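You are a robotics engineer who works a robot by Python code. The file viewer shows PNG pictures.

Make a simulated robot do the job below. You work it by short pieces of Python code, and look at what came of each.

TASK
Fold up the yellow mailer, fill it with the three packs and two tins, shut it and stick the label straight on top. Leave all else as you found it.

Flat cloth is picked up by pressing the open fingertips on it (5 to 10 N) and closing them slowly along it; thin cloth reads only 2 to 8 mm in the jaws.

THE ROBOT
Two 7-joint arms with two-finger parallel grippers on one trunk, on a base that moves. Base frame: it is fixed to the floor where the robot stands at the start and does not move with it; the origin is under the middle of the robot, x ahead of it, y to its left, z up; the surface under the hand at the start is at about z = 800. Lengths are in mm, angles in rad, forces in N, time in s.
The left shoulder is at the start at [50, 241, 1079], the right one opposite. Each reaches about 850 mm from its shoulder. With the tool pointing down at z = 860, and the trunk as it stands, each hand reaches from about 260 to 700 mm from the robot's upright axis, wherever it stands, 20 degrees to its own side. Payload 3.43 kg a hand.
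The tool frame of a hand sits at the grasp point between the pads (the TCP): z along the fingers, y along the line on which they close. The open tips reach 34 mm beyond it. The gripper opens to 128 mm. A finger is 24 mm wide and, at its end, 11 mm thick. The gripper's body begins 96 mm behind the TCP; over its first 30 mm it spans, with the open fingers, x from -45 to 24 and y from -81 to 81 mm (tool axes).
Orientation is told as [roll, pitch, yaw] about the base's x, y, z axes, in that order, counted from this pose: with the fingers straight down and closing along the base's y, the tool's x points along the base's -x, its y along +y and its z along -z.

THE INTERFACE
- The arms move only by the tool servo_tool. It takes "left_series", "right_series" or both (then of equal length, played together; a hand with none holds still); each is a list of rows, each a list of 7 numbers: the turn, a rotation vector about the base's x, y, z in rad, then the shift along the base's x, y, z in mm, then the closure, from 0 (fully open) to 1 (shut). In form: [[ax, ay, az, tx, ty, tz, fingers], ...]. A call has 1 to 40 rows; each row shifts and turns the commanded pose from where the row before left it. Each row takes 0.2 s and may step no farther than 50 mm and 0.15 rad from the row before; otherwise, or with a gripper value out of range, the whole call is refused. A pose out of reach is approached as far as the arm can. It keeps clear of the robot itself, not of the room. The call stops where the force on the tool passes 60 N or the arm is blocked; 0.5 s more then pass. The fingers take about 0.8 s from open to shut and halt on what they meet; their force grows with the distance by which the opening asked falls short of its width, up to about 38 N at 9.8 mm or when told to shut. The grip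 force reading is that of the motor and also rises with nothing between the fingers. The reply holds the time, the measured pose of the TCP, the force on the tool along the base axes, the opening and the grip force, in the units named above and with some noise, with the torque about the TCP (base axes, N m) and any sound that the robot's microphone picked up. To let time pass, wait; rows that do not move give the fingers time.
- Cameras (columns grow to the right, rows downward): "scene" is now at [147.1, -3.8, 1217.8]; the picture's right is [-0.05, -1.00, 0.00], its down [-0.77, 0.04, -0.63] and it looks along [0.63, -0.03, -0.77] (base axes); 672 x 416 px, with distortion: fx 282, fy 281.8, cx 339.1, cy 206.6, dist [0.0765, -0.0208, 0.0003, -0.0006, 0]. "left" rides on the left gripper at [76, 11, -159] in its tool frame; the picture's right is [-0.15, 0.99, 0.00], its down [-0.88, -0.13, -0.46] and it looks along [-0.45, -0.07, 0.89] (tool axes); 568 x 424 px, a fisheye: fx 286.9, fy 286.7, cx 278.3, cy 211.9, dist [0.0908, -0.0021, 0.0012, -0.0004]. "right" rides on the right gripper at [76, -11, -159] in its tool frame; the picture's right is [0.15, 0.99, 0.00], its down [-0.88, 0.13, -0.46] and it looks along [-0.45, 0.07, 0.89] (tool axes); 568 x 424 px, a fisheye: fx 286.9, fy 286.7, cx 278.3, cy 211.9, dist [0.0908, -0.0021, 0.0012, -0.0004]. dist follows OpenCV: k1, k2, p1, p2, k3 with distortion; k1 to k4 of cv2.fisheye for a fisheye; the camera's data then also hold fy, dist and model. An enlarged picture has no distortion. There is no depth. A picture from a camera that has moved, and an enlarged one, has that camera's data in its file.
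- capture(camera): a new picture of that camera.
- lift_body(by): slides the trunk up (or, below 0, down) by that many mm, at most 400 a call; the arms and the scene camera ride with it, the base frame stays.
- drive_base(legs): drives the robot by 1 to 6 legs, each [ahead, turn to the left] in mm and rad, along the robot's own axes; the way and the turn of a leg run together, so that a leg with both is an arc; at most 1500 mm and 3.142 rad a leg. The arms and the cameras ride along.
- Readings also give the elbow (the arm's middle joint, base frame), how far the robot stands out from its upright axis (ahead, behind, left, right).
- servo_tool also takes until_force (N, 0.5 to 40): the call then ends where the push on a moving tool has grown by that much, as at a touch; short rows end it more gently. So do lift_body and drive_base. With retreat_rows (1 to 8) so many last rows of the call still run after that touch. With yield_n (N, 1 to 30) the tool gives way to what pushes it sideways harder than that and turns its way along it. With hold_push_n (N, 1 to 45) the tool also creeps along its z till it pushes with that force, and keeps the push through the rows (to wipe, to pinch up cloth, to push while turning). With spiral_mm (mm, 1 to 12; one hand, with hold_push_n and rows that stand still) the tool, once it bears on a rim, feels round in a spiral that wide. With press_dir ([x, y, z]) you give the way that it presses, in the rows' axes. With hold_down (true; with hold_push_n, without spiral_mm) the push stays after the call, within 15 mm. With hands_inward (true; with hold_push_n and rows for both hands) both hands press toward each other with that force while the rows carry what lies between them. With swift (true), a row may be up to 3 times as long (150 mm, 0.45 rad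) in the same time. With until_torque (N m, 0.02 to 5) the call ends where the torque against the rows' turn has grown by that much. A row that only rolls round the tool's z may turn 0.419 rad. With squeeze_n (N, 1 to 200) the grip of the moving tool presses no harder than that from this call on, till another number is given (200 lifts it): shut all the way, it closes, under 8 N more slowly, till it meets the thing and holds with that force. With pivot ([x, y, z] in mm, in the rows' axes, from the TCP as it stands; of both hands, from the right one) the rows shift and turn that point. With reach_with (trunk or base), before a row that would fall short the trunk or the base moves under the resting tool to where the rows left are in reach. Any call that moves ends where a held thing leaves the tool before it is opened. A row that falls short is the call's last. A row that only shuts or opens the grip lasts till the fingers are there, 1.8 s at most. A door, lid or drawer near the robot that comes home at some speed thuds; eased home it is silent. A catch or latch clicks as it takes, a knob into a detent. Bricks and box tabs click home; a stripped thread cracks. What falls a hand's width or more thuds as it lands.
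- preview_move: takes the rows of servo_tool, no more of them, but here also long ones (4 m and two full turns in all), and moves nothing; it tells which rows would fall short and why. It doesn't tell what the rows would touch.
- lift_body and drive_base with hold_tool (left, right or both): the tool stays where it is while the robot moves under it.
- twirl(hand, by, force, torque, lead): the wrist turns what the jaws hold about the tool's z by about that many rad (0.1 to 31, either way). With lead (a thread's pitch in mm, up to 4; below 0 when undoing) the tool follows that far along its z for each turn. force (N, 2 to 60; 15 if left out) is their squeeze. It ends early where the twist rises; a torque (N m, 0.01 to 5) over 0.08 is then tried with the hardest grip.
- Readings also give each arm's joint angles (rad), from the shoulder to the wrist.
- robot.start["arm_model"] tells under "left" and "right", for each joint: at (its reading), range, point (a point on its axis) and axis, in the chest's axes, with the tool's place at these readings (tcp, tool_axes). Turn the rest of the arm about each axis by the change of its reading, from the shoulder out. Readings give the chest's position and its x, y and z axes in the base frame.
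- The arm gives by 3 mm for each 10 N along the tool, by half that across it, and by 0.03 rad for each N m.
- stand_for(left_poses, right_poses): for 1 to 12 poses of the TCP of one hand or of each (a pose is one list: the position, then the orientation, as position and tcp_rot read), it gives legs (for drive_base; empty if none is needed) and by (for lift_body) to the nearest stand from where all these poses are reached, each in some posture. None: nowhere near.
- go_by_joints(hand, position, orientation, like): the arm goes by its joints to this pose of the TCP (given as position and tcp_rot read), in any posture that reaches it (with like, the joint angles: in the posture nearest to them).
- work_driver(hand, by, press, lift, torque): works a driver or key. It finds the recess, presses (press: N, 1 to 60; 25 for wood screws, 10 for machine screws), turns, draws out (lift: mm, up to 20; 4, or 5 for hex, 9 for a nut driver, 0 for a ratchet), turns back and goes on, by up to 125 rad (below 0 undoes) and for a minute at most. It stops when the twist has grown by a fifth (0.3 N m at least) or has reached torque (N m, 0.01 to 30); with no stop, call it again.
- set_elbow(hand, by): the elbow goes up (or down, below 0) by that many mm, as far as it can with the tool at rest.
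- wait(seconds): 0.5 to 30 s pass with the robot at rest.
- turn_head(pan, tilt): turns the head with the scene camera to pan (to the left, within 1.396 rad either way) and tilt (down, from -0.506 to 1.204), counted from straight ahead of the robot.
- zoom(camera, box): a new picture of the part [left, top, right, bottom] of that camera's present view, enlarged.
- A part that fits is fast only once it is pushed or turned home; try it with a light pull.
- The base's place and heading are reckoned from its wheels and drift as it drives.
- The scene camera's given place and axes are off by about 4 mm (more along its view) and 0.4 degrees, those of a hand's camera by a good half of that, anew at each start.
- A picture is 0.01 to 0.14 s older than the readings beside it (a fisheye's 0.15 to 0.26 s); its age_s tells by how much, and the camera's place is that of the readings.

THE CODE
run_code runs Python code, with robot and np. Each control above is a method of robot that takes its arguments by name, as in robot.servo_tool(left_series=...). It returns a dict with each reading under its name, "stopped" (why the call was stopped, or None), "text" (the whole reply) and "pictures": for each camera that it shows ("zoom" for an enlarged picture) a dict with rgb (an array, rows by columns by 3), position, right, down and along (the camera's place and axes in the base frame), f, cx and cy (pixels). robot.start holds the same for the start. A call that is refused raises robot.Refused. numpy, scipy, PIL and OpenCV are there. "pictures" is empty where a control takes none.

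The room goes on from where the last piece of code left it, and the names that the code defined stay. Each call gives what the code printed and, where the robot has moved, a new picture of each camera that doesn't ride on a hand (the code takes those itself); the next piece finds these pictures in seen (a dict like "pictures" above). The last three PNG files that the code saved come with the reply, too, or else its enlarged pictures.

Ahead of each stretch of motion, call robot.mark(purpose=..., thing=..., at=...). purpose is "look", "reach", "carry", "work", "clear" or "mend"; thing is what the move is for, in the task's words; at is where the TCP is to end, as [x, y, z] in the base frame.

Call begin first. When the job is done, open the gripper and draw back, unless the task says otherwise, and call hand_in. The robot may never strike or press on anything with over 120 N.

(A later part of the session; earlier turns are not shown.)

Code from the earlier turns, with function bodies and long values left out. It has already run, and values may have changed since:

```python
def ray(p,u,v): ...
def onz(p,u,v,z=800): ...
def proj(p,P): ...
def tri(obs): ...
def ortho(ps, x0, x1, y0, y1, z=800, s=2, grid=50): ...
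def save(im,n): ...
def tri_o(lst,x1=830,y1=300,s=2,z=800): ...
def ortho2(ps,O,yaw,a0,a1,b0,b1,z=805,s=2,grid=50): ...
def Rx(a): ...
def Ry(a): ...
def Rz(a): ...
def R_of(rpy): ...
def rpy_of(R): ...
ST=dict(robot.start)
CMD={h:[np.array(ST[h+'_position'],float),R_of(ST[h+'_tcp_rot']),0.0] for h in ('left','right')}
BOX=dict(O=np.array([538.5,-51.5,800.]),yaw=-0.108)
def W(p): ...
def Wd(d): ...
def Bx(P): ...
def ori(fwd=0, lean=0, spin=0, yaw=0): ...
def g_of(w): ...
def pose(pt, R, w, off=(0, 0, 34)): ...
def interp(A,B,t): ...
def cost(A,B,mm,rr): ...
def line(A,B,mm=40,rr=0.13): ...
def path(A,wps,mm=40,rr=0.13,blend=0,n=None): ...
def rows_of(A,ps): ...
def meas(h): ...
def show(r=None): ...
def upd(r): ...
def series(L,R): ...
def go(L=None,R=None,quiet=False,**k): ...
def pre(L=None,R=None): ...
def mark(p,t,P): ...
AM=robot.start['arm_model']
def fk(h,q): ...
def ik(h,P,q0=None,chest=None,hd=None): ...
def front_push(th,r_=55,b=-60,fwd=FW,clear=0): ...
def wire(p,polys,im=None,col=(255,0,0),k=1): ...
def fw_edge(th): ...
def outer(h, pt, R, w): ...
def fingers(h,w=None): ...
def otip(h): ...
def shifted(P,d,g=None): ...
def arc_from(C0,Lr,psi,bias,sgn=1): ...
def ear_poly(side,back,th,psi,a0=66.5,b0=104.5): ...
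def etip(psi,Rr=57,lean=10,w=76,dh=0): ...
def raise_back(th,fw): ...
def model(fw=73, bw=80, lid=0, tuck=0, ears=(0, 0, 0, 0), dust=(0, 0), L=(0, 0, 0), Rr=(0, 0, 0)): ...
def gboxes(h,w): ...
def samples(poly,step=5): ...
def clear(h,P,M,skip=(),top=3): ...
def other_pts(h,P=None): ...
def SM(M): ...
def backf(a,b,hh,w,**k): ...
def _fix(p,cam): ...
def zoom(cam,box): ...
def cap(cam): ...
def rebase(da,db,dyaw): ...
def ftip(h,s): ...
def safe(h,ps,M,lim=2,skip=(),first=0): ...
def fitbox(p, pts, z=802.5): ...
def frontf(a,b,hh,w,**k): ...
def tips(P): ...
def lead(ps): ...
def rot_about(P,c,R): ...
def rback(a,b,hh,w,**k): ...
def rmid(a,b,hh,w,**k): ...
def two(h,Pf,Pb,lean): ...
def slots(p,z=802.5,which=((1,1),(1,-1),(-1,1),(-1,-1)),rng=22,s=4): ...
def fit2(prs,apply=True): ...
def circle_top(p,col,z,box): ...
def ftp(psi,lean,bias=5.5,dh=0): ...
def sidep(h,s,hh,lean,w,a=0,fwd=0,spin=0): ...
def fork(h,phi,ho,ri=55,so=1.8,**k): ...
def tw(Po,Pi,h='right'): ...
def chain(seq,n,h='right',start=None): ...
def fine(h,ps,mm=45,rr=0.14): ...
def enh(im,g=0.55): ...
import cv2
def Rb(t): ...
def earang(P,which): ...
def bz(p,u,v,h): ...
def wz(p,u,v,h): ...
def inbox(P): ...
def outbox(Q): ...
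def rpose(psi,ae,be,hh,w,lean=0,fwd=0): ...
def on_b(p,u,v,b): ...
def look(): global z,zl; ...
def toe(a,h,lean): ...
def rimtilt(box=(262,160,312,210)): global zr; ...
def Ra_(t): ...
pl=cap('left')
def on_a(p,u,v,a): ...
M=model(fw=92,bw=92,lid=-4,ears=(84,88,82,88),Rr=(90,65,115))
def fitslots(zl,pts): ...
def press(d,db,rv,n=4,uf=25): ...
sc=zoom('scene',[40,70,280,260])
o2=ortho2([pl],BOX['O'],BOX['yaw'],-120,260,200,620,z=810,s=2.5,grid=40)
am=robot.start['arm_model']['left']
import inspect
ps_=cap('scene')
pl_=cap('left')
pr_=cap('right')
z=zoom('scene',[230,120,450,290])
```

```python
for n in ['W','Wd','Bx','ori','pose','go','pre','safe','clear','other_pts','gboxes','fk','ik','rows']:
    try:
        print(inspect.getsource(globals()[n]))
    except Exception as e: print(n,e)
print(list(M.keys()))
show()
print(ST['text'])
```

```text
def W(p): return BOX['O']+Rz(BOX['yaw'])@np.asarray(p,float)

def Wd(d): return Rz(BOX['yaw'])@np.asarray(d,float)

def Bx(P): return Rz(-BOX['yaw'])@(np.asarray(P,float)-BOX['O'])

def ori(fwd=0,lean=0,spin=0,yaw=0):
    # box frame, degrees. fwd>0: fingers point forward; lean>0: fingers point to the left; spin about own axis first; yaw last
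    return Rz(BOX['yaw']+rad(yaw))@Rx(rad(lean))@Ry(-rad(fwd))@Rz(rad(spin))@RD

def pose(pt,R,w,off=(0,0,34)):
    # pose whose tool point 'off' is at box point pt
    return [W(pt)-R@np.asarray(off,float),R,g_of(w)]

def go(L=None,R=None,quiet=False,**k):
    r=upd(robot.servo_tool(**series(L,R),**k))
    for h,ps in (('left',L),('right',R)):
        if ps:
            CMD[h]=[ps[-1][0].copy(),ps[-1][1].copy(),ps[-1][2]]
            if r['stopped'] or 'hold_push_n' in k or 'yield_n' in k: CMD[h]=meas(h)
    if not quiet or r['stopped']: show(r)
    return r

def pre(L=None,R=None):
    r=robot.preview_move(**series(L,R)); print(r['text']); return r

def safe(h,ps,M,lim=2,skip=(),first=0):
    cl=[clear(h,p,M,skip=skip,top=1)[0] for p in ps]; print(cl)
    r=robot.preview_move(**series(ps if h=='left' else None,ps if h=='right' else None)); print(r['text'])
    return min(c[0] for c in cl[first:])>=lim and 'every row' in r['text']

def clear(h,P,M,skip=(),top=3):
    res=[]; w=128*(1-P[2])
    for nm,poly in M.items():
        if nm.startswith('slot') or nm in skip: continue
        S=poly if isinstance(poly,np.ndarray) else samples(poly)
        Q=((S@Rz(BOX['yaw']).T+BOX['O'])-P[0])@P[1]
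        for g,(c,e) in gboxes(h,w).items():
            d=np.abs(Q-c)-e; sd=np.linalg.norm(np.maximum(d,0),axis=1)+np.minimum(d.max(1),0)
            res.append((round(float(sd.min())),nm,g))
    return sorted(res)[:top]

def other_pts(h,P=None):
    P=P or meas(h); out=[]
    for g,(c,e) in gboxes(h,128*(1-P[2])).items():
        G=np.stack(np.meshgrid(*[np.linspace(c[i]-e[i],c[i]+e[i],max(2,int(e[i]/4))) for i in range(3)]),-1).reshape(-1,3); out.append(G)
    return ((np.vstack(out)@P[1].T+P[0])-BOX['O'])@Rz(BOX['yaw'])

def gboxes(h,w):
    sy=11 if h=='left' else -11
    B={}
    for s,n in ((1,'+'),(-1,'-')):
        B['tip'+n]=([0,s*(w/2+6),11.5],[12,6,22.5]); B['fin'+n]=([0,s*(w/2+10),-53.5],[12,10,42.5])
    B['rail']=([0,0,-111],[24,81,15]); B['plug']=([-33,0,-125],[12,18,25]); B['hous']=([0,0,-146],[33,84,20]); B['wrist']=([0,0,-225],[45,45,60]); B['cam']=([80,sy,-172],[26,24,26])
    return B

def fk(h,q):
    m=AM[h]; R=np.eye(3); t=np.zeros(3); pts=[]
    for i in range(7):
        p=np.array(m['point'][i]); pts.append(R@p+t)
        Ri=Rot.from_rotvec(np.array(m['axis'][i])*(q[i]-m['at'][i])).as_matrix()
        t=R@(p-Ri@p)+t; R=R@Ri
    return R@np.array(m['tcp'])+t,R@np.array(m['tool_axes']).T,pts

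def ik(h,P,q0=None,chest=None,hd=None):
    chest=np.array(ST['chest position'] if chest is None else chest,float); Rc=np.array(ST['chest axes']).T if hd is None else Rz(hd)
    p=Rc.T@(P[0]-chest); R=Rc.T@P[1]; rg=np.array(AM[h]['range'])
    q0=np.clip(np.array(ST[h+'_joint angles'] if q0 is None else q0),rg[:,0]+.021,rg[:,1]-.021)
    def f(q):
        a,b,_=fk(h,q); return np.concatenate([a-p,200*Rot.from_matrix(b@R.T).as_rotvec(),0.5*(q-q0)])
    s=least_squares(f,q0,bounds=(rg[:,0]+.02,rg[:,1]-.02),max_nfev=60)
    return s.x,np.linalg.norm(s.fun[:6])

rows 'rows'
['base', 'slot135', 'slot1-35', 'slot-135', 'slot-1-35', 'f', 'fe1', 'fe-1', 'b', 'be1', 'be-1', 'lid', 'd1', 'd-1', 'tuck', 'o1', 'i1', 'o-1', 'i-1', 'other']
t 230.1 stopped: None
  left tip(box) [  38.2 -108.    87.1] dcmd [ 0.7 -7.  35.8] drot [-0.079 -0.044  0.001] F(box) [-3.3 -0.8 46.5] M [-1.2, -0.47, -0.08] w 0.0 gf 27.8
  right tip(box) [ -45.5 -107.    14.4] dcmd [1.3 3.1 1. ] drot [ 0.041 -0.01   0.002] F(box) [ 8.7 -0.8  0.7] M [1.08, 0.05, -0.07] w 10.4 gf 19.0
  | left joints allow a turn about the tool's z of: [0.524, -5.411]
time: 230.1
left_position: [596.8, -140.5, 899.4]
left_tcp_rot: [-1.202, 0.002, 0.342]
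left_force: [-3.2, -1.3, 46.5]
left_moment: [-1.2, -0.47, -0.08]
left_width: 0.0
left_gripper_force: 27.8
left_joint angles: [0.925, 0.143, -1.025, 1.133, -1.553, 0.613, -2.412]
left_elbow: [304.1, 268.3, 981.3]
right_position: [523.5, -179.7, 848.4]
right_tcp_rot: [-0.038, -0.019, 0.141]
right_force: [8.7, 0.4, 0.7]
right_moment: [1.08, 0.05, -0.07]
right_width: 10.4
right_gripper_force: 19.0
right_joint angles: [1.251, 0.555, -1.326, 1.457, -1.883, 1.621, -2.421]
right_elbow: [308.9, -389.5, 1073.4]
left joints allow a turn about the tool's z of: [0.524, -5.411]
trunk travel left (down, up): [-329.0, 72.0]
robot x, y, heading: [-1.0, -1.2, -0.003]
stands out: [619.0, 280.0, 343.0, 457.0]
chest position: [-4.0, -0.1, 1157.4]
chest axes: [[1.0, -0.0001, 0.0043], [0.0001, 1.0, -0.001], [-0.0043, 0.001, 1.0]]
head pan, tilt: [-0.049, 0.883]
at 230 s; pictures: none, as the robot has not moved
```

```python
import copy
BOX0=copy.deepcopy(BOX)
def sph(c,r,n=60):
    u=np.random.RandomState(0).randn(n,3); u/=np.linalg.norm(u,axis=1)[:,None]; return np.array(c)+r*u
OBS={'nut':sph((26,329,12),11),'spool':sph((40,383,18),19),'knob':np.vstack([sph((59,470,100),13),sph((24,443,130),13)]),'reel':sph((70,500,90),35),
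     'board':np.array([(a,b,10) for a in range(-19,200,8) for b in range(int(300-a*0.25),460,10)],float)}
OBS={k:np.array([W(p) for p in v]) for k,v in OBS.items()}
def obs(): return {k:(v-BOX['O'])@Rz(BOX['yaw']) for k,v in OBS.items()}
LIFT=[(132,43,26),(120,43,30),(107,43,34),(95,43,38),(83,42,41),(70,42,45),(55,42,49),(43.4,51,55),(32,59,62),(18.3,64.7,69),(9,66.5,73),(3,67.2,76)]
for da,db,dy in ((0,0,0),(0,-40,0),(0,-45,-0.1)):
    BOX.update(copy.deepcopy(BOX0)); 
    c=W((-45,-107,0)); Rr_=Rz(dy); BOX['O']=c+Rr_@(BOX['O']-c)+Wd((da,db,0)); BOX['yaw']+=dy
    ps=[sidep('left',164.5,0,4,128)]+[sidep('left',s,h,l,128) for s,h,l in LIFT]+[fork('left',f,ho) for f,ho in ((14,67),(34,66),(54,65),(74,63),(94,61),(110,56),(125,51),(140,45),(155,40),(168,36))]
    q=None; print('--',da,db,dy,BOX)
    for p in ps:
        q,e=ik('left',p,q); pts=fk('left',q)[2]; ch=np.array(ST['chest position'])
        w6=Bx(pts[5]+ch); w5=Bx(pts[3]+ch)
        O_=obs(); dmin=min((np.linalg.norm(v-w6,axis=1).min(),k) for k,v in O_.items())
        print(tips(p),round(128*(1-p[2])),'e',round(e,1),'q',q.round(2),'w6',w6.round(),round(dmin[0]),dmin[1],clear('left',p,O_,top=1))
BOX.update(copy.deepcopy(BOX0))
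print(np.array(AM['left']['range']))
```

```text
1.2  -1.76  1.53 -2.05] w6 [ -0. 125. 325.] 357 board [(176, 'board', 'tip+')]
[[-0.0, 56.0, 53.0], [0.0, 108.0, 51.0]] 52 e 0.0 q [ 1.39  0.1  -1.39  1.08 -1.79  1.61 -2.05] w6 [ -0.  90. 319.] 370 board [(175, 'board', 'tip+')]
[[0.0, 65.0, 41.0], [0.0, 108.0, 45.0]] 43 e 0.0 q [ 1.41  0.01 -1.44  0.95 -1.81  1.66 -2.07] w6 [ -0.  62. 310.] 378 board [(175, 'board', 'tip+')]
[[-0.0, 77.0, 32.0], [0.0, 108.0, 40.0]] 32 e 0.0 q [ 1.42 -0.13 -1.51  0.77 -1.85  1.73 -2.12] w6 [ -0.  29. 296.] 388 board [(174, 'board', 'tip+')]
[[-0.0, 88.0, 28.0], [0.0, 108.0, 36.0]] 22 e 0.0 q [ 1.42 -0.35 -1.59  0.41 -1.9   1.77 -2.25] w6 [ -0.  -7. 278.] 400 board [(174, 'board', 'tip+')]
-- 0 -40 0 {'O': array([ 560.223142  , -108.31532928,  800.        ]), 'yaw': np.float64(0.1376997549898107)}
[[-0.0, 143.0, 9.0], [-0.0, 271.0, 0.0]] 128 e 0.0 q [ 1.3   0.39 -1.42  1.32 -1.79  1.5  -2.09] w6 [ -0. 226. 272.] 282 knob [(51, 'board', 'tip+')]
[[0.0, 123.0, 99.0], [0.0, 238.0, 43.0]] 128 e 0.0 q [ 1.24  0.58 -1.21  1.48 -1.6   1.34 -2.19] w6 [ -0. 299. 312.] 246 knob [(87, 'board', 'fin+')]
[[-0.0, 116.0, 107.0], [-0.0, 226.0, 43.0]] 128 e 0.0 q [ 1.21  0.59 -1.19  1.48 -1.58  1.29 -2.21] w6 [ -0. 306. 307.] 238 knob [(92, 'board', 'fin+')]
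[[0.0, 107.0, 115.0], [0.0, 213.0, 43.0]] 128 e 0.0 q [ 1.18  0.6  -1.16  1.49 -1.55  1.25 -2.24] w6 [ -0. 312. 301.] 230 knob [(98, 'board', 'fin+')]
[[-0.0, 101.0, 122.0], [-0.0, 201.0, 43.0]] 128 e 0.0 q [ 1.15  0.6  -1.13  1.49 -1.52  1.2  -2.27] w6 [ -0. 317. 293.] 221 knob [(105, 'board', 'fin+')]
[[0.0, 93.0, 126.0], [0.0, 189.0, 42.0]] 128 e 0.0 q [ 1.12  0.6  -1.11  1.48 -1.5   1.16 -2.3 ] w6 [ -0. 319. 286.] 215 knob [(110, 'board', 'fin+')]
[[-0.0, 86.0, 133.0], [-0.0, 177.0, 42.0]] 128 e 0.0 q [ 1.08  0.6  -1.08  1.48 -1.47  1.12 -2.34] w6 [ -0. 322. 276.] 206 knob [(114, 'board', 'fin+')]
[[-0.0, 78.0, 139.0], [-0.0, 162.0, 42.0]] 128 e 0.0 q [ 1.05  0.59 -1.06  1.47 -1.44  1.07 -2.38] w6 [ -0. 323. 265.] 198 knob [(117, 'board', 'fin+')]
[[0.0, 76.0, 156.0], [0.0, 150.0, 51.0]] 128 e 0.0 q [ 0.99  0.6  -1.    1.47 -1.37  1.03 -2.45] w6 [ -0. 335. 256.] 183 knob [(119, 'board', 'fin+')]
[[-0.0, 78.0, 172.0], [-0.0, 138.0, 59.0]] 128 e 0.0 q [ 0.92  0.6  -0.93  1.46 -1.28  0.99 -2.56] w6 [ -0. 347. 240.] 164 knob [(107, 'knob', 'wrist')]
[[-0.0, 79.0, 184.0], [-0.0, 125.0, 65.0]] 128 e 0.0 q [ 0.84  0.58 -0.86  1.44 -1.19  0.96 -2.67] w6 [ -1. 354. 219.] 146 knob [(82, 'knob', 'wrist')]
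[[0.0, 78.0, 189.0], [-0.0, 115.0, 66.0]] 128 e 0.0 q [ 0.8   0.55 -0.82  1.42 -1.15  0.96 -2.74] w6 [ -1. 355. 205.] 137 knob [(70, 'knob', 'wrist')]
[[0.0, 79.0, 191.0], [0.0, 110.0, 67.0]] 128 e 0.0 q [ 0.77  0.53 -0.79  1.4  -1.11  0.96 -2.8 ] w6 [ -1. 356. 193.] 131 knob [(64, 'knob', 'wrist')]
[[0.0, 94.0, 140.0], [0.0, 108.0, 67.0]] 74 e 0.0 q [ 0.7   0.51 -0.75  1.32 -1.05  0.98 -2.94] w6 [ -1. 366. 154.] 110 knob [(50, 'knob', 'wrist')]
[[0.0, 75.0, 132.0], [0.0, 108.0, 66.0]] 74 e 0.0 q [ 0.87  0.54 -0.91  1.42 -1.31  0.97 -2.6 ] w6 [ -1. 333. 218.] 163 knob [(99, 'knob', 'wrist')]
[[0.0, 60.0, 119.0], [0.0, 108.0, 65.0]] 72 e 0.0 q [ 1.06  0.49 -1.05  1.43 -1.52  1.09 -2.31] w6 [ -0. 286. 270.] 230 knob [(144, 'board', 'hous')]
[[0.0, 51.0, 101.0], [0.0, 108.0, 63.0]] 69 e 0.0 q [ 1.21  0.37 -1.17  1.35 -1.65  1.25 -2.15] w6 [ -0. 229. 305.] 297 knob [(175, 'board', 'rail')]
[[0.0, 48.0, 82.0], [0.0, 108.0, 61.0]] 64 e 0.0 q [ 1.33  0.2  -1.28  1.2  -1.72  1.42 -2.06] w6 [ -0. 165. 325.] 357 board [(207, 'board', 'rail')]
[[0.0, 50.0, 66.0], [0.0, 108.0, 56.0]] 59 e 0.0 q [ 1.39  0.08 -1.35  1.06 -1.75  1.51 -2.06] w6 [ -0. 125. 325.] 377 board [(213, 'board', 'fin+')]
[[-0.0, 56.0, 53.0], [0.0, 108.0, 51.0]] 52 e 0.0 q [ 1.42 -0.04 -1.41  0.9  -1.78  1.58 -2.08] w6 [ -0.  90. 319.] 393 board [(213, 'board', 'tip+')]
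[[0.0, 65.0, 41.0], [0.0, 108.0, 45.0]] 43 e 0.0 q [ 1.43 -0.16 -1.46  0.73 -1.8   1.64 -2.12] w6 [ -0.  62. 309.] 402 board [(213, 'board', 'tip+')]
[[-0.0, 77.0, 32.0], [0.0, 108.0, 40.0]] 32 e 0.0 q [ 1.44 -0.36 -1.53  0.41 -1.85  1.69 -2.24] w6 [ -0.  29. 296.] 415 board [(212, 'board', 'tip+')]
[[-0.0, 88.0, 28.0], [0.0, 108.0, 36.0]] 22 e 17.7 q [ 1.42 -0.38 -1.57  0.43 -1.91  1.73 -2.2 ] w6 [-18.  13. 283.] 421 board [(213, 'board', 'tip+')]
-- 0 -45 -0.1 {'O': array([ 571.95788358, -116.8120448 ,  800.        ]), 'yaw': np.float64(0.03769975498981071)}
[[0.0, 143.0, 9.0], [0.0, 271.0, 0.0]] 128 e 0.0 q [ 1.33  0.29 -1.42  1.1  -1.77  1.49 -2.31] w6 [ -0. 226. 271.] 285 board [(54, 'board', 'tip+')]
[[0.0, 123.0, 99.0], [0.0, 239.0, 43.0]] 128 e 0.0 q [ 1.28  0.46 -1.21  1.24 -1.56  1.39 -2.4 ] w6 [ -0. 299. 311.] 254 knob [(89, 'board', 'fin+')]
[[0.0, 116.0, 107.0], [0.0, 227.0, 43.0]] 128 e 0.0 q [ 1.25  0.47 -1.18  1.24 -1.53  1.35 -2.43] w6 [ -0. 306. 307.] 246 knob [(94, 'board', 'fin+')]
[[0.0, 107.0, 115.0], [0.0, 214.0, 43.0]] 128 e 0.0 q [ 1.22  0.48 -1.15  1.24 -1.5   1.32 -2.45] w6 [ -0. 312. 300.] 238 knob [(101, 'board', 'fin+')]
[[0.0, 101.0, 122.0], [0.0, 202.0, 43.0]] 128 e 0.0 q [ 1.19  0.48 -1.12  1.24 -1.46  1.28 -2.49] w6 [ -0. 317. 293.] 229 knob [(107, 'board', 'fin+')]
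[[-0.0, 93.0, 126.0], [0.0, 190.0, 42.0]] 128 e 0.0 q [ 1.17  0.47 -1.1   1.24 -1.44  1.26 -2.51] w6 [ -0. 318. 286.] 223 knob [(112, 'board', 'fin+')]
[[0.0, 86.0, 133.0], [0.0, 176.0, 42.0]] 128 e 0.0 q [ 1.13  0.47 -1.07  1.23 -1.4   1.22 -2.55] w6 [ -0. 322. 276.] 214 knob [(116, 'board', 'fin+')]
[[0.0, 78.0, 139.0], [0.0, 162.0, 42.0]] 128 e 0.0 q [ 1.1   0.46 -1.04  1.22 -1.37  1.19 -2.58] w6 [ -0. 323. 265.] 206 knob [(119, 'board', 'fin+')]
[[-0.0, 76.0, 156.0], [0.0, 150.0, 51.0]] 128 e 0.0 q [ 1.06  0.47 -0.98  1.22 -1.3   1.17 -2.65] w6 [ -0. 335. 256.] 192 knob [(121, 'board', 'fin+')]
[[-0.0, 78.0, 172.0], [-0.0, 138.0, 59.0]] 128 e 0.0 q [ 1.    0.46 -0.91  1.2  -1.22  1.15 -2.73] w6 [ -0. 347. 240.] 173 knob [(112, 'knob', 'wrist')]
[[-0.0, 79.0, 184.0], [0.0, 125.0, 65.0]] 128 e 0.0 q [ 0.94  0.44 -0.85  1.17 -1.15  1.14 -2.83] w6 [ -1. 354. 219.] 155 knob [(88, 'knob', 'wrist')]
[[-0.0, 78.0, 189.0], [-0.0, 116.0, 66.0]] 128 e 0.0 q [ 0.9   0.42 -0.81  1.15 -1.1   1.14 -2.89] w6 [ -1. 355. 204.] 147 knob [(78, 'knob', 'wrist')]
[[0.0, 79.0, 191.0], [0.0, 110.0, 67.0]] 128 e 0.0 q [ 0.88  0.41 -0.78  1.12 -1.07  1.14 -2.93] w6 [ -1. 356. 192.] 141 knob [(72, 'knob', 'wrist')]
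[[0.0, 94.0, 140.0], [0.0, 108.0, 67.0]] 74 e 0.0 q [ 0.71  0.19 -0.33  1.03 -1.44  1.39 -2.98] w6 [ -1. 366. 154.] 120 knob [(55, 'board', 'hous')]
[[-0.0, 75.0, 132.0], [0.0, 108.0, 66.0]] 74 e 0.0 q [ 0.8   0.22 -0.45  1.16 -1.64  1.38 -2.74] w6 [ -1. 333. 218.] 172 knob [(104, 'board', 'hous')]
[[-0.0, 60.0, 119.0], [0.0, 108.0, 65.0]] 72 e 0.0 q [ 0.92  0.2  -0.59  1.19 -1.82  1.45 -2.54] w6 [ -0. 286. 270.] 239 knob [(146, 'board', 'hous')]
[[-0.0, 51.0, 101.0], [0.0, 108.0, 63.0]] 69 e 0.0 q [ 1.05  0.13 -0.73  1.14 -1.96  1.54 -2.41] w6 [ -0. 229. 305.] 305 knob [(179, 'board', 'rail')]
[[-0.0, 48.0, 82.0], [0.0, 108.0, 61.0]] 64 e 0.0 q [ 1.18  0.01 -0.86  0.99 -2.08  1.64 -2.34] w6 [ -0. 165. 325.] 359 board [(210, 'board', 'rail')]
[[0.0, 50.0, 66.0], [0.0, 108.0, 56.0]] 59 e 0.0 q [ 1.24 -0.09 -0.95  0.85 -2.14  1.68 -2.33] w6 [ -0. 125. 325.] 380 board [(218, 'board', 'fin+')]
[[0.0, 56.0, 53.0], [0.0, 108.0, 51.0]] 52 e 0.0 q [ 1.3  -0.19 -1.01  0.68 -2.19  1.7  -2.35] w6 [ -0.  90. 319.] 396 board [(219, 'board', 'tip+')]
[[0.0, 65.0, 41.0], [0.0, 108.0, 45.0]] 43 e 0.0 q [ 1.36 -0.32 -1.07  0.46 -2.23  1.69 -2.4 ] w6 [ -0.  62. 309.] 406 board [(219, 'board', 'tip+')]
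[[-0.0, 77.0, 32.0], [0.0, 108.0, 40.0]] 32 e 9.5 q [ 1.45 -0.38 -1.57  0.35 -1.82  1.62 -2.37] w6 [-11.  39. 298.] 416 board [(218, 'board', 'tip+')]
[[0.0, 88.0, 28.0], [0.0, 108.0, 36.0]] 22 e 26.6 q [ 1.43 -0.38 -1.57  0.43 -1.94  1.68 -2.3 ] w6 [-29.  21. 285.] 422 board [(219, 'board', 'tip+')]
[[-1.15192  2.96706]
 [-0.40143  2.56563]
 [-2.56563  2.56563]
 [ 0.03491  2.51327]
 [-2.86234  2.86234]
 [-2.00713  2.00713]
 [-3.00197  3.00197]]
at 230 s; pictures: none, as the robot has not moved
```

```python
M=model(fw=92,bw=92,lid=-4,ears=(83,90,83,90),L=(0,0,0),Rr=(90,90,90)); M['other']=other_pts('right')
A=CMD['left']
p1=pose((38,-104,91),ori(11,-66,4),0,off=(0,11,34))
p2=pose((29,-55,106),ori(8,-60,3),0)
p3=pose((14,30,116),ori(3,-36,0),10)
p4=pose((2,115,125),ori(0,-10,0),90)
p5=sidep('left',164.5-35,70,4,128)
Ls=line(A,p1,25)+path(p1,[p2,p3,p4,p5],mm=38,rr=0.13,blend=25)
print(len(Ls)); print([tips(p) for p in Ls])
safe('left',Ls,M,skip=('i-1','o-1'),first=1)
print([clear('left',p,M,top=1) for p in Ls[:4]])
print([clear('left',p,obs(),top=1) for p in Ls[-3:]])
im=wire(z,[v for k,v in M.items() if k!='other'],k=2); save(im,'w.png')
```

```text
13
[[[38.0, -103.0, 66.0], [38.0, -103.0, 66.0]], [[38.0, -105.0, 84.0], [38.0, -105.0, 84.0]], [[39.0, -108.0, 101.0], [39.0, -108.0, 101.0]], [[32.0, -71.0, 105.0], [32.0, -71.0, 104.0]], [[26.0, -39.0, 109.0], [26.0, -37.0, 107.0]], [[21.0, -15.0, 112.0], [21.0, -11.0, 109.0]], [[17.0, 9.0, 116.0], [17.0, 15.0, 111.0]], [[13.0, 28.0, 122.0], [13.0, 45.0, 111.0]], [[10.0, 43.0, 127.0], [10.0, 78.0, 110.0]], [[6.0, 55.0, 131.0], [6.0, 113.0, 111.0]], [[3.0, 69.0, 129.0], [3.0, 152.0, 111.0]], [[1.0, 89.0, 107.0], [1.0, 197.0, 93.0]], [[-0.0, 108.0, 79.0], [0.0, 236.0, 70.0]]]
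[(-3, 'be-1', 'tip-'), (1, 'be-1', 'tip+'), (8, 'lid', 'plug'), (10, 'lid', 'plug'), (12, 'lid', 'plug'), (14, 'd1', 'plug'), (16, 'tuck', 'plug'), (19, 'tuck', 'plug'), (24, 'tuck', 'plug'), (29, 'tuck', 'plug'), (38, 'tuck', 'plug'), (36, 'tuck', 'hous'), (12, 'be1', 'tip-')]
every row is in reach
[[(-3, 'be-1', 'tip-')], [(0, 'i-1', 'tip+')], [(8, 'i-1', 'tip+')], [(10, 'lid', 'plug')]]
[[(161, 'board', 'tip+')], [(118, 'board', 'tip+')], [(75, 'board', 'tip+')]]
at 230 s; pictures: scene, w.png
```

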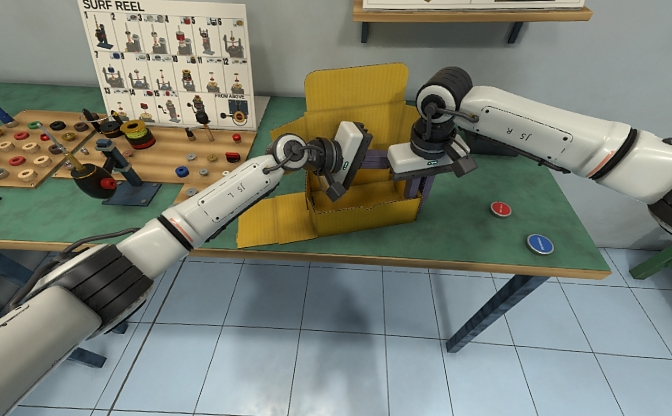

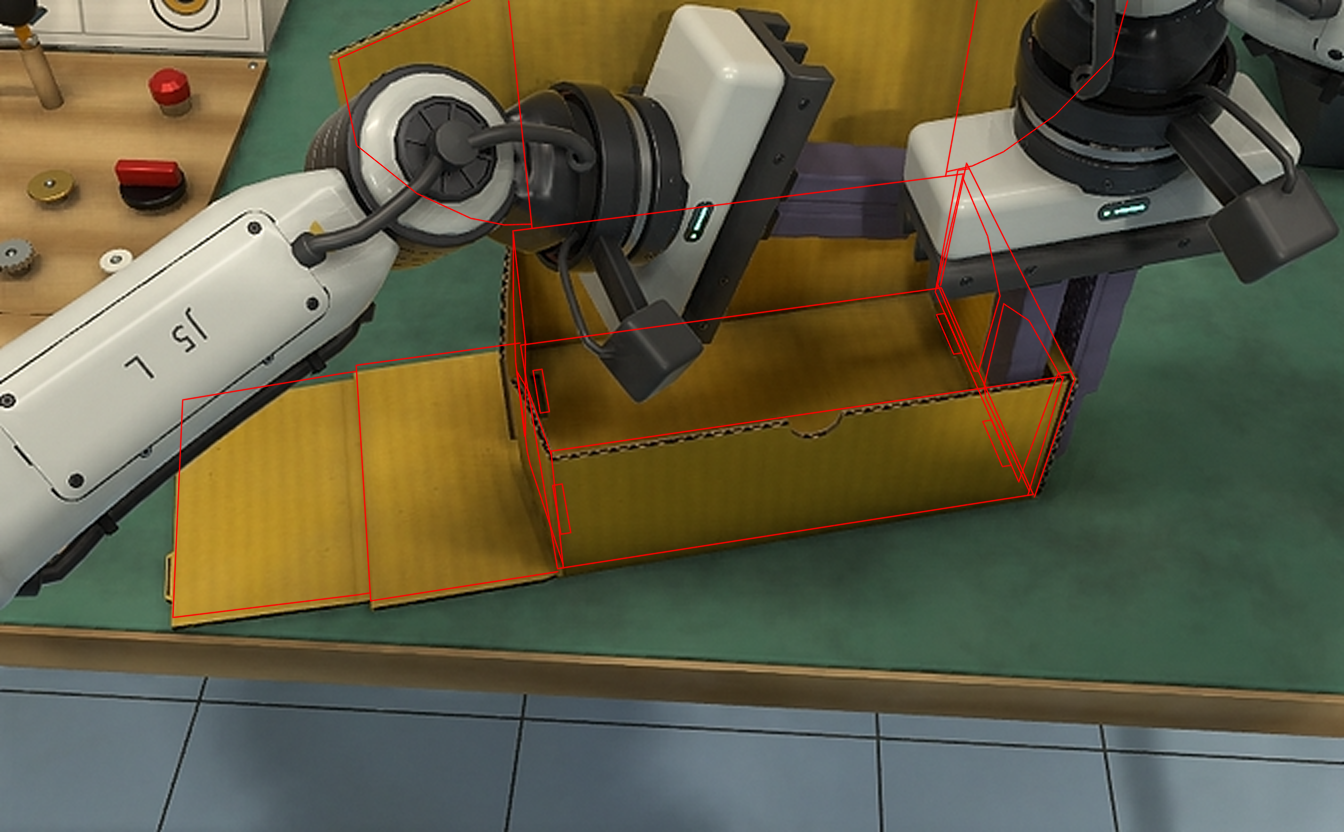

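```python
A=CMD['right']; n=len(Ls)
sm=lambda t: (lambda u: u*u*(3-2*u))(min(1,max(0,t)))
Rs=[shifted(A,(0,-35*sm((i-3)/6),0)) for i in range(n)]
r=pre(Ls,Rs)
if 'every row' in r['text']:
    mark('reach','left side flap of the mailer',Ls[-1])
    go(Ls,Rs)
    rebase(0,-35,0)
    pl_=cap('left'); pr_=cap('right'); z=zoom('scene',[240,120,460,290])
    M=model(fw=92,bw=92,lid=-4,ears=(83,90,83,90),L=(0,0,0),Rr=(90,90,90))
    save(wire(z,list(M.values()),k=2),'w.png'); save(wire(pl_,list(M.values()),k=2),'l.png'); save(wire(pr_,list(M.values()),k=2),'r.png')
```

```text
every row is in reach
t 233.4 stopped: None
  left tip(box) [ -1.7 169.8  71.1] dcmd [-1.7 -2.3 -3.4] drot [-0.003 -0.001  0.003] F(box) [ 0.4 -0.6  0.4] M [0.0, 0.0, 0.0] w 127.9 gf 0.1
  right tip(box) [ -44.4 -140.5   15.6] dcmd [2.5 4.4 2.2] drot [ 0.045 -0.008  0.012] F(box) [-0.6  3.1  5.1] M [1.17, -0.14, 0.14] w 9.6 gf 17.0
  | left joints allow a turn about the tool's z of: [0.873, -5.236]
  | right joints allow a turn about the tool's z of: [5.76, -0.524]
at 233 s; pictures: scene, w.png, l.png, r.png
```

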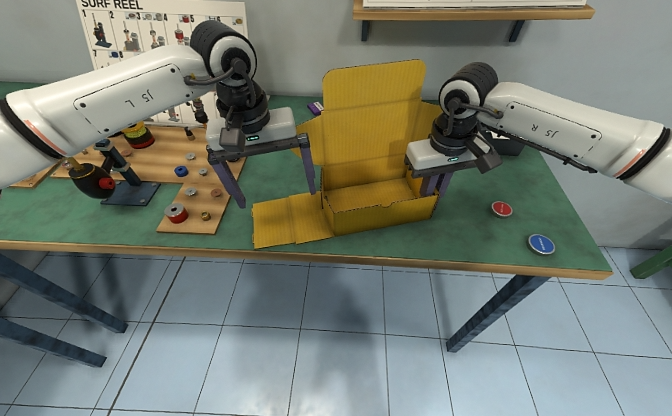

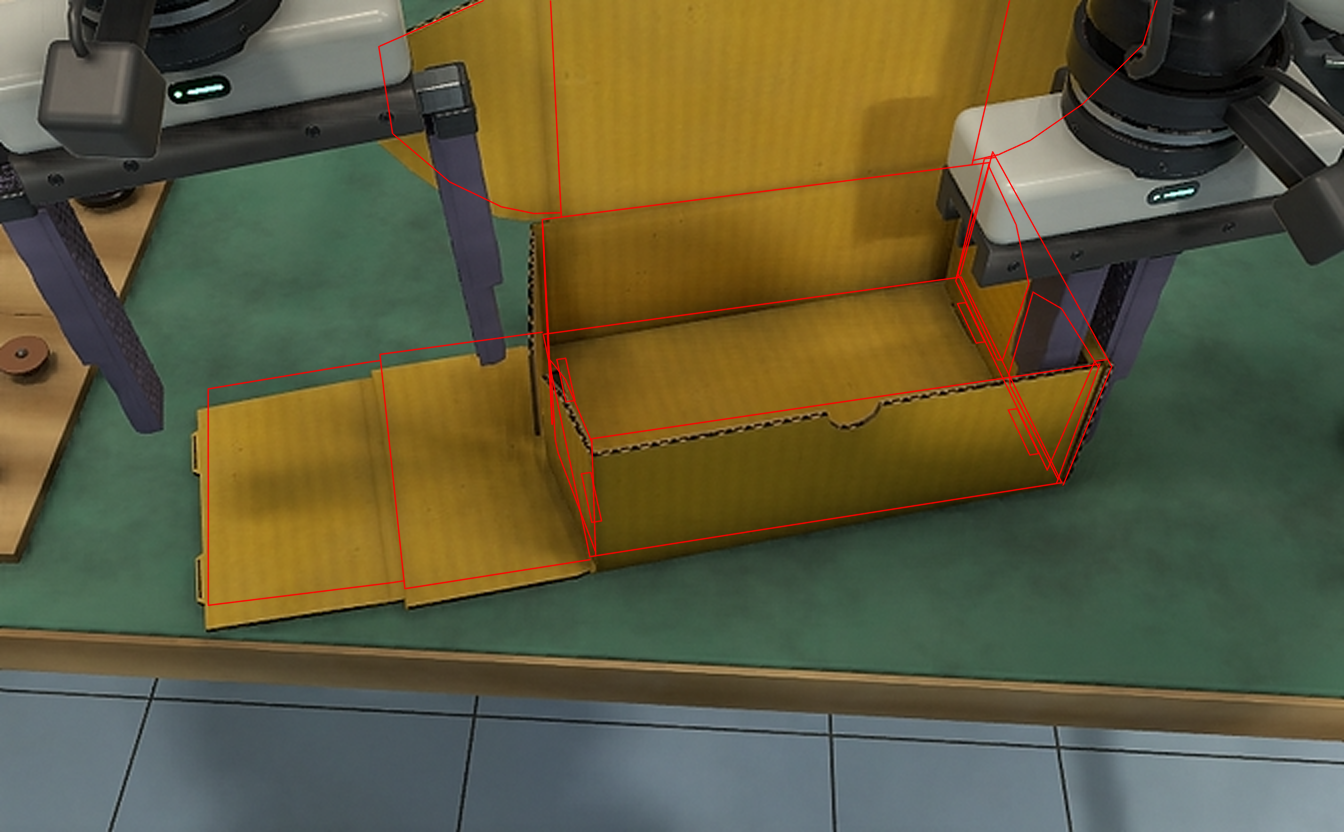

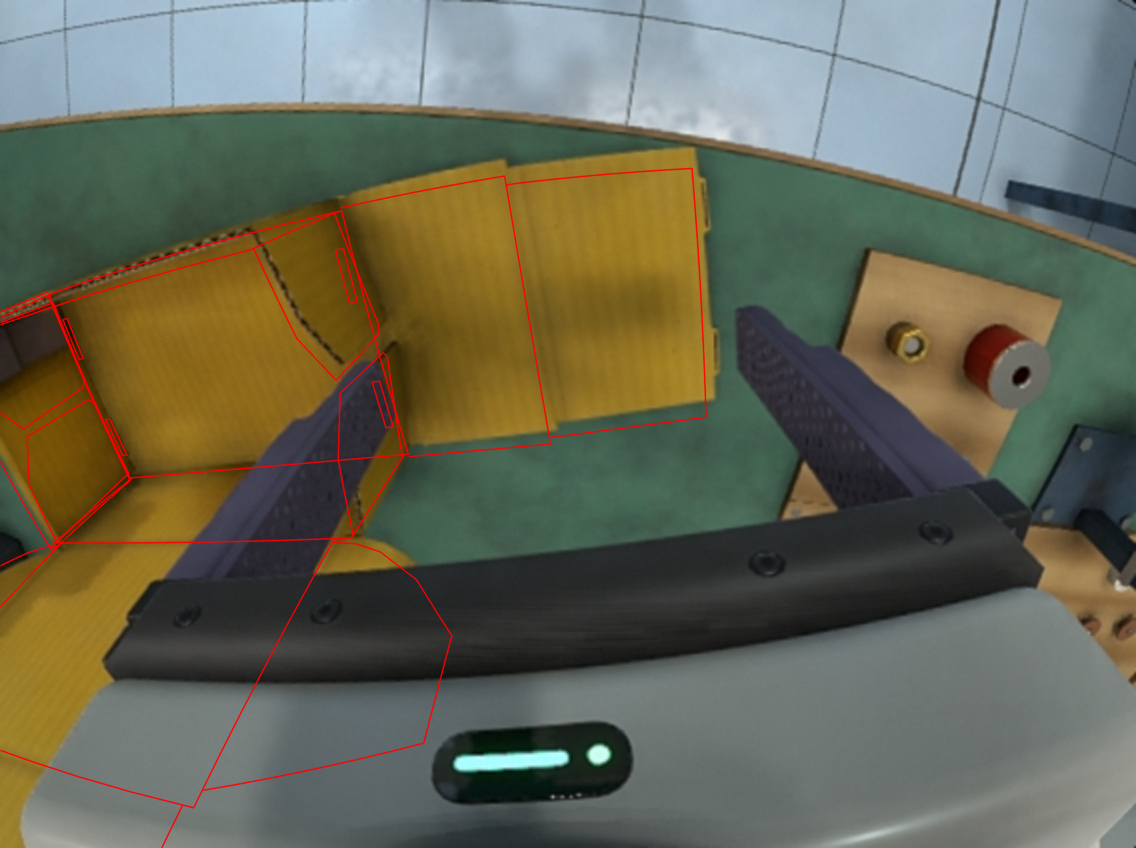

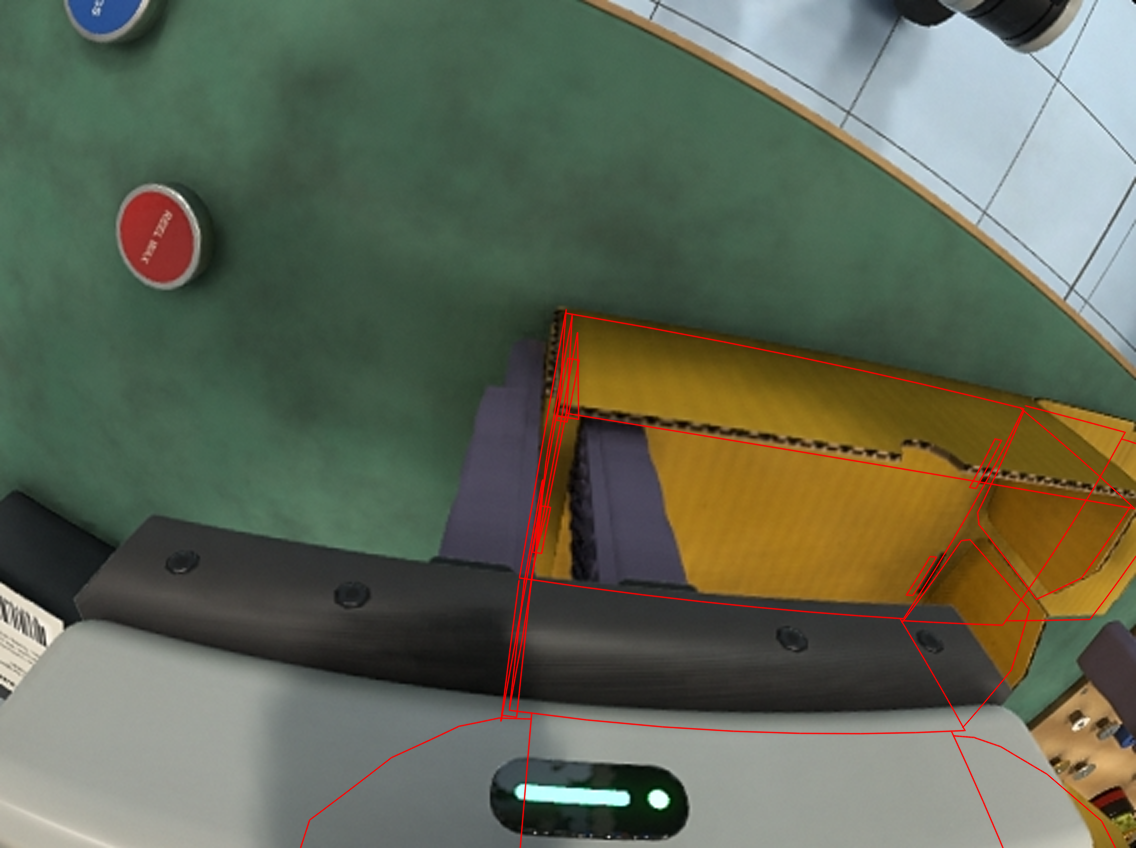

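```python
def k2(p,u,v,h,k=2): return bz(p,(u+.5)/k-.5,(v+.5)/k-.5,h)
pts={'ff':((696,149),(-60.5,266.5)),'fb':((714,399),(60.5,266.5)),'rf':((505,160),(-67.5,185.5)),'bf':((340,198),(-67.5,106.5)),'bb':((412,445),(67.5,106.5))}
prs=[]
for k,(uv,nom) in pts.items():
    q=k2(pl_,*uv,2.5); print(k,np.round(q,1),nom); prs.append((np.array(q[:2]),nom))
prs.append((np.array([-44.4+1,-140.5+35]),(-44.5,-106.0)))
fit2(prs)
print(BOX)
zl=zoom('left',[150,50,410,245]); save(wire(zl,list(M.values()),k=2),'l.png')
```

```text
ff [-68.4 269.2   2.5] (-60.5, 266.5)
fb [ 50.9 271.    2.5] (60.5, 266.5)
rf [-74.1 187.    2.5] (-67.5, 185.5)
bf [-71.8 107.4   2.5] (-67.5, 106.5)
bb [ 60.8 110.4   2.5] (67.5, 106.5)
fit [-2.2  2.8] 0.025 res [[1.0, 1.5], [-0.7, 0.2], [0.2, 0.4], [0.6, -0.2], [-1.8, -0.6], [0.7, -1.3]]
{'O': array([ 556.93366502, -100.85341346,  800.        ]), 'yaw': np.float64(0.16269387935034021)}
at 233 s; pictures: l.png
```

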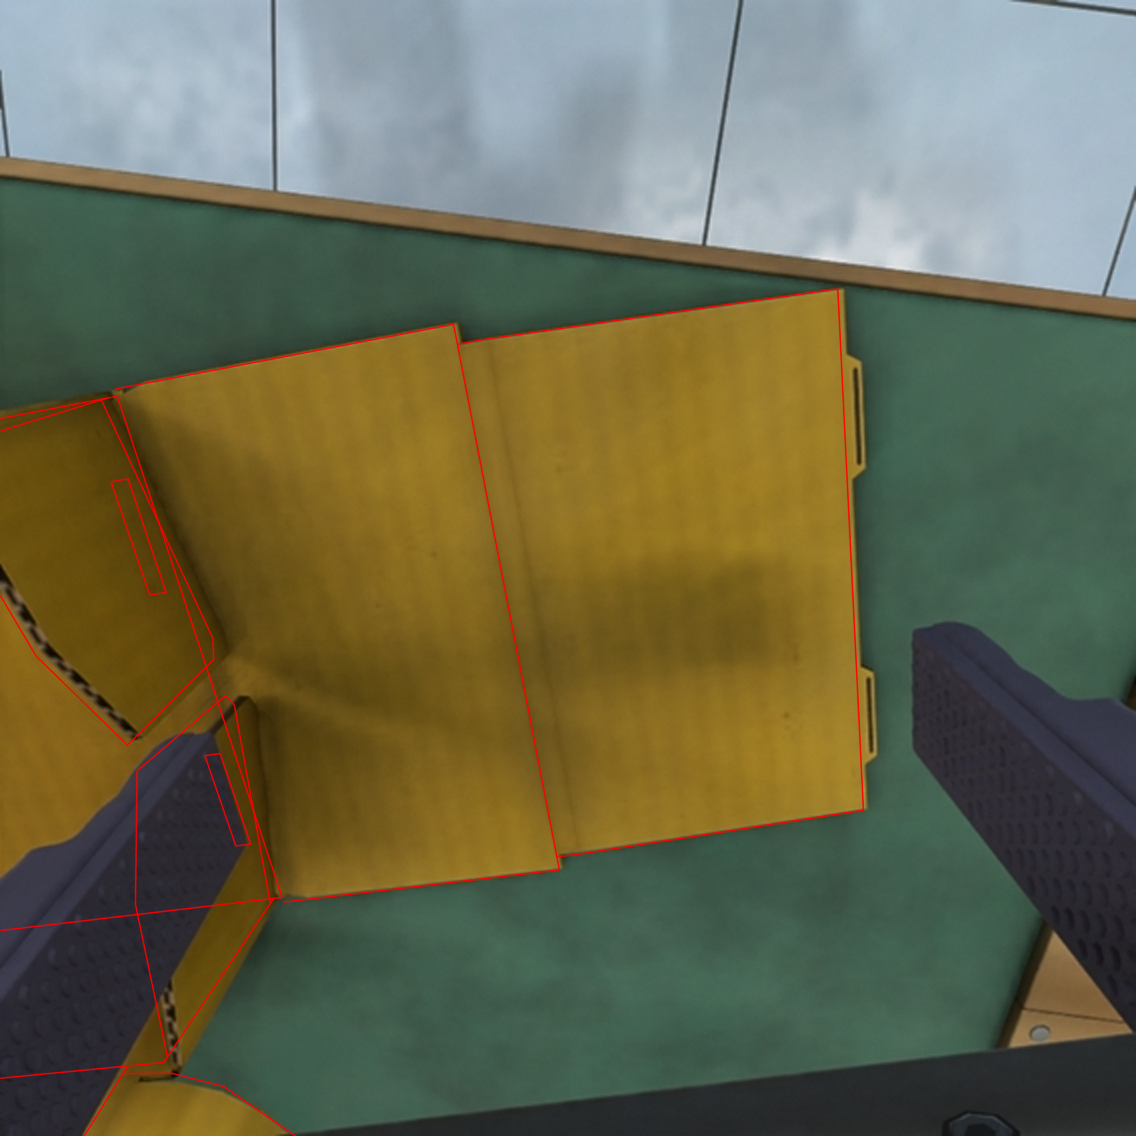

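```python
M['other']=other_pts('right')
Ls=fine('left',[sidep('left',165.5,35,4,128),sidep('left',165.5,7,4,128)],mm=36)
if safe('left',Ls,M,skip=('i1',)):
    mark('reach','left side flap of the mailer',sidep('left',161,0,4,128))
    go(Ls,quiet=True)
    r=go([sidep('left',165.5,h,4,128) for h in (4,1,-2,-5)],until_force=2.5)
    show(); print(tips(meas('left')))
```

```text
[(21, 'be1', 'tip-'), (13, 'o1', 'tip-')]
every row is in reach
t 236.4 stopped: stopped in row 4 (left hand): the force on the tool changed by as much as was asked; the commanded pose now lies on the row's line, as far along as the tool got
  left tip(box) [  2.6 207.6   3.9] dcmd [0. 0. 0.] drot [0. 0. 0.] F(box) [1.2 0.2 0.1] M [-0.03, 0.0, -0.01] w 127.9 gf 0.1
  right tip(box) [ -44.4 -106.5   15.8] dcmd [3.1 4.6 2.4] drot [ 0.059 -0.004  0.016] F(box) [-0.8 -1.2  1.5] M [0.44, 0.03, 0.07] w 9.3 gf 15.2
  | left joints allow a turn about the tool's z of: [0.873, -5.411]
  | stopped in row 4 (left hand): the force on the tool changed by as much as was asked; the commanded pose now lies on the row's line, as far along as the tool got
t 236.4 stopped: stopped in row 4 (left hand): the force on the tool changed by as much as was asked; the commanded pose now lies on the row's line, as far along as the tool got
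  left tip(box) [  2.6 207.6   3.9] dcmd [0. 0. 0.] drot [0. 0. 0.] F(box) [1.2 0.2 0.1] M [-0.03, 0.0, -0.01] w 127.9 gf 0.1
  right tip(box) [ -44.4 -106.5   15.8] dcmd [3.1 4.6 2.4] drot [ 0.059 -0.004  0.016] F(box) [-0.8 -1.2  1.5] M [0.44, 0.03, 0.07] w 9.3 gf 15.2
  | left joints allow a turn about the tool's z of: [0.873, -5.411]
  | stopped in row 4 (left hand): the force on the tool changed by as much as was asked; the commanded pose now lies on the row's line, as far along as the tool got
[[3.0, 144.0, 8.0], [2.0, 271.0, -0.0]]
at 236 s; pictures: scene
```

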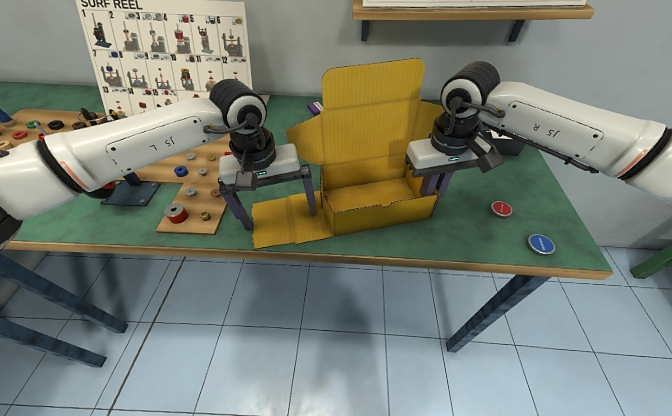

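```python
pl_=cap('left'); pr_=cap('right'); z=zoom('scene',[240,120,460,290])
MM=[v for k,v in M.items() if k!='other']
zl=zoom('left',[90,50,410,290])
save(wire(z,MM,k=2),'w.png'); save(wire(zl,MM,k=2),'l.png'); save(wire(pr_,MM,k=2),'r.png')
```

```text
at 236 s; pictures: w.png, l.png, r.png
```

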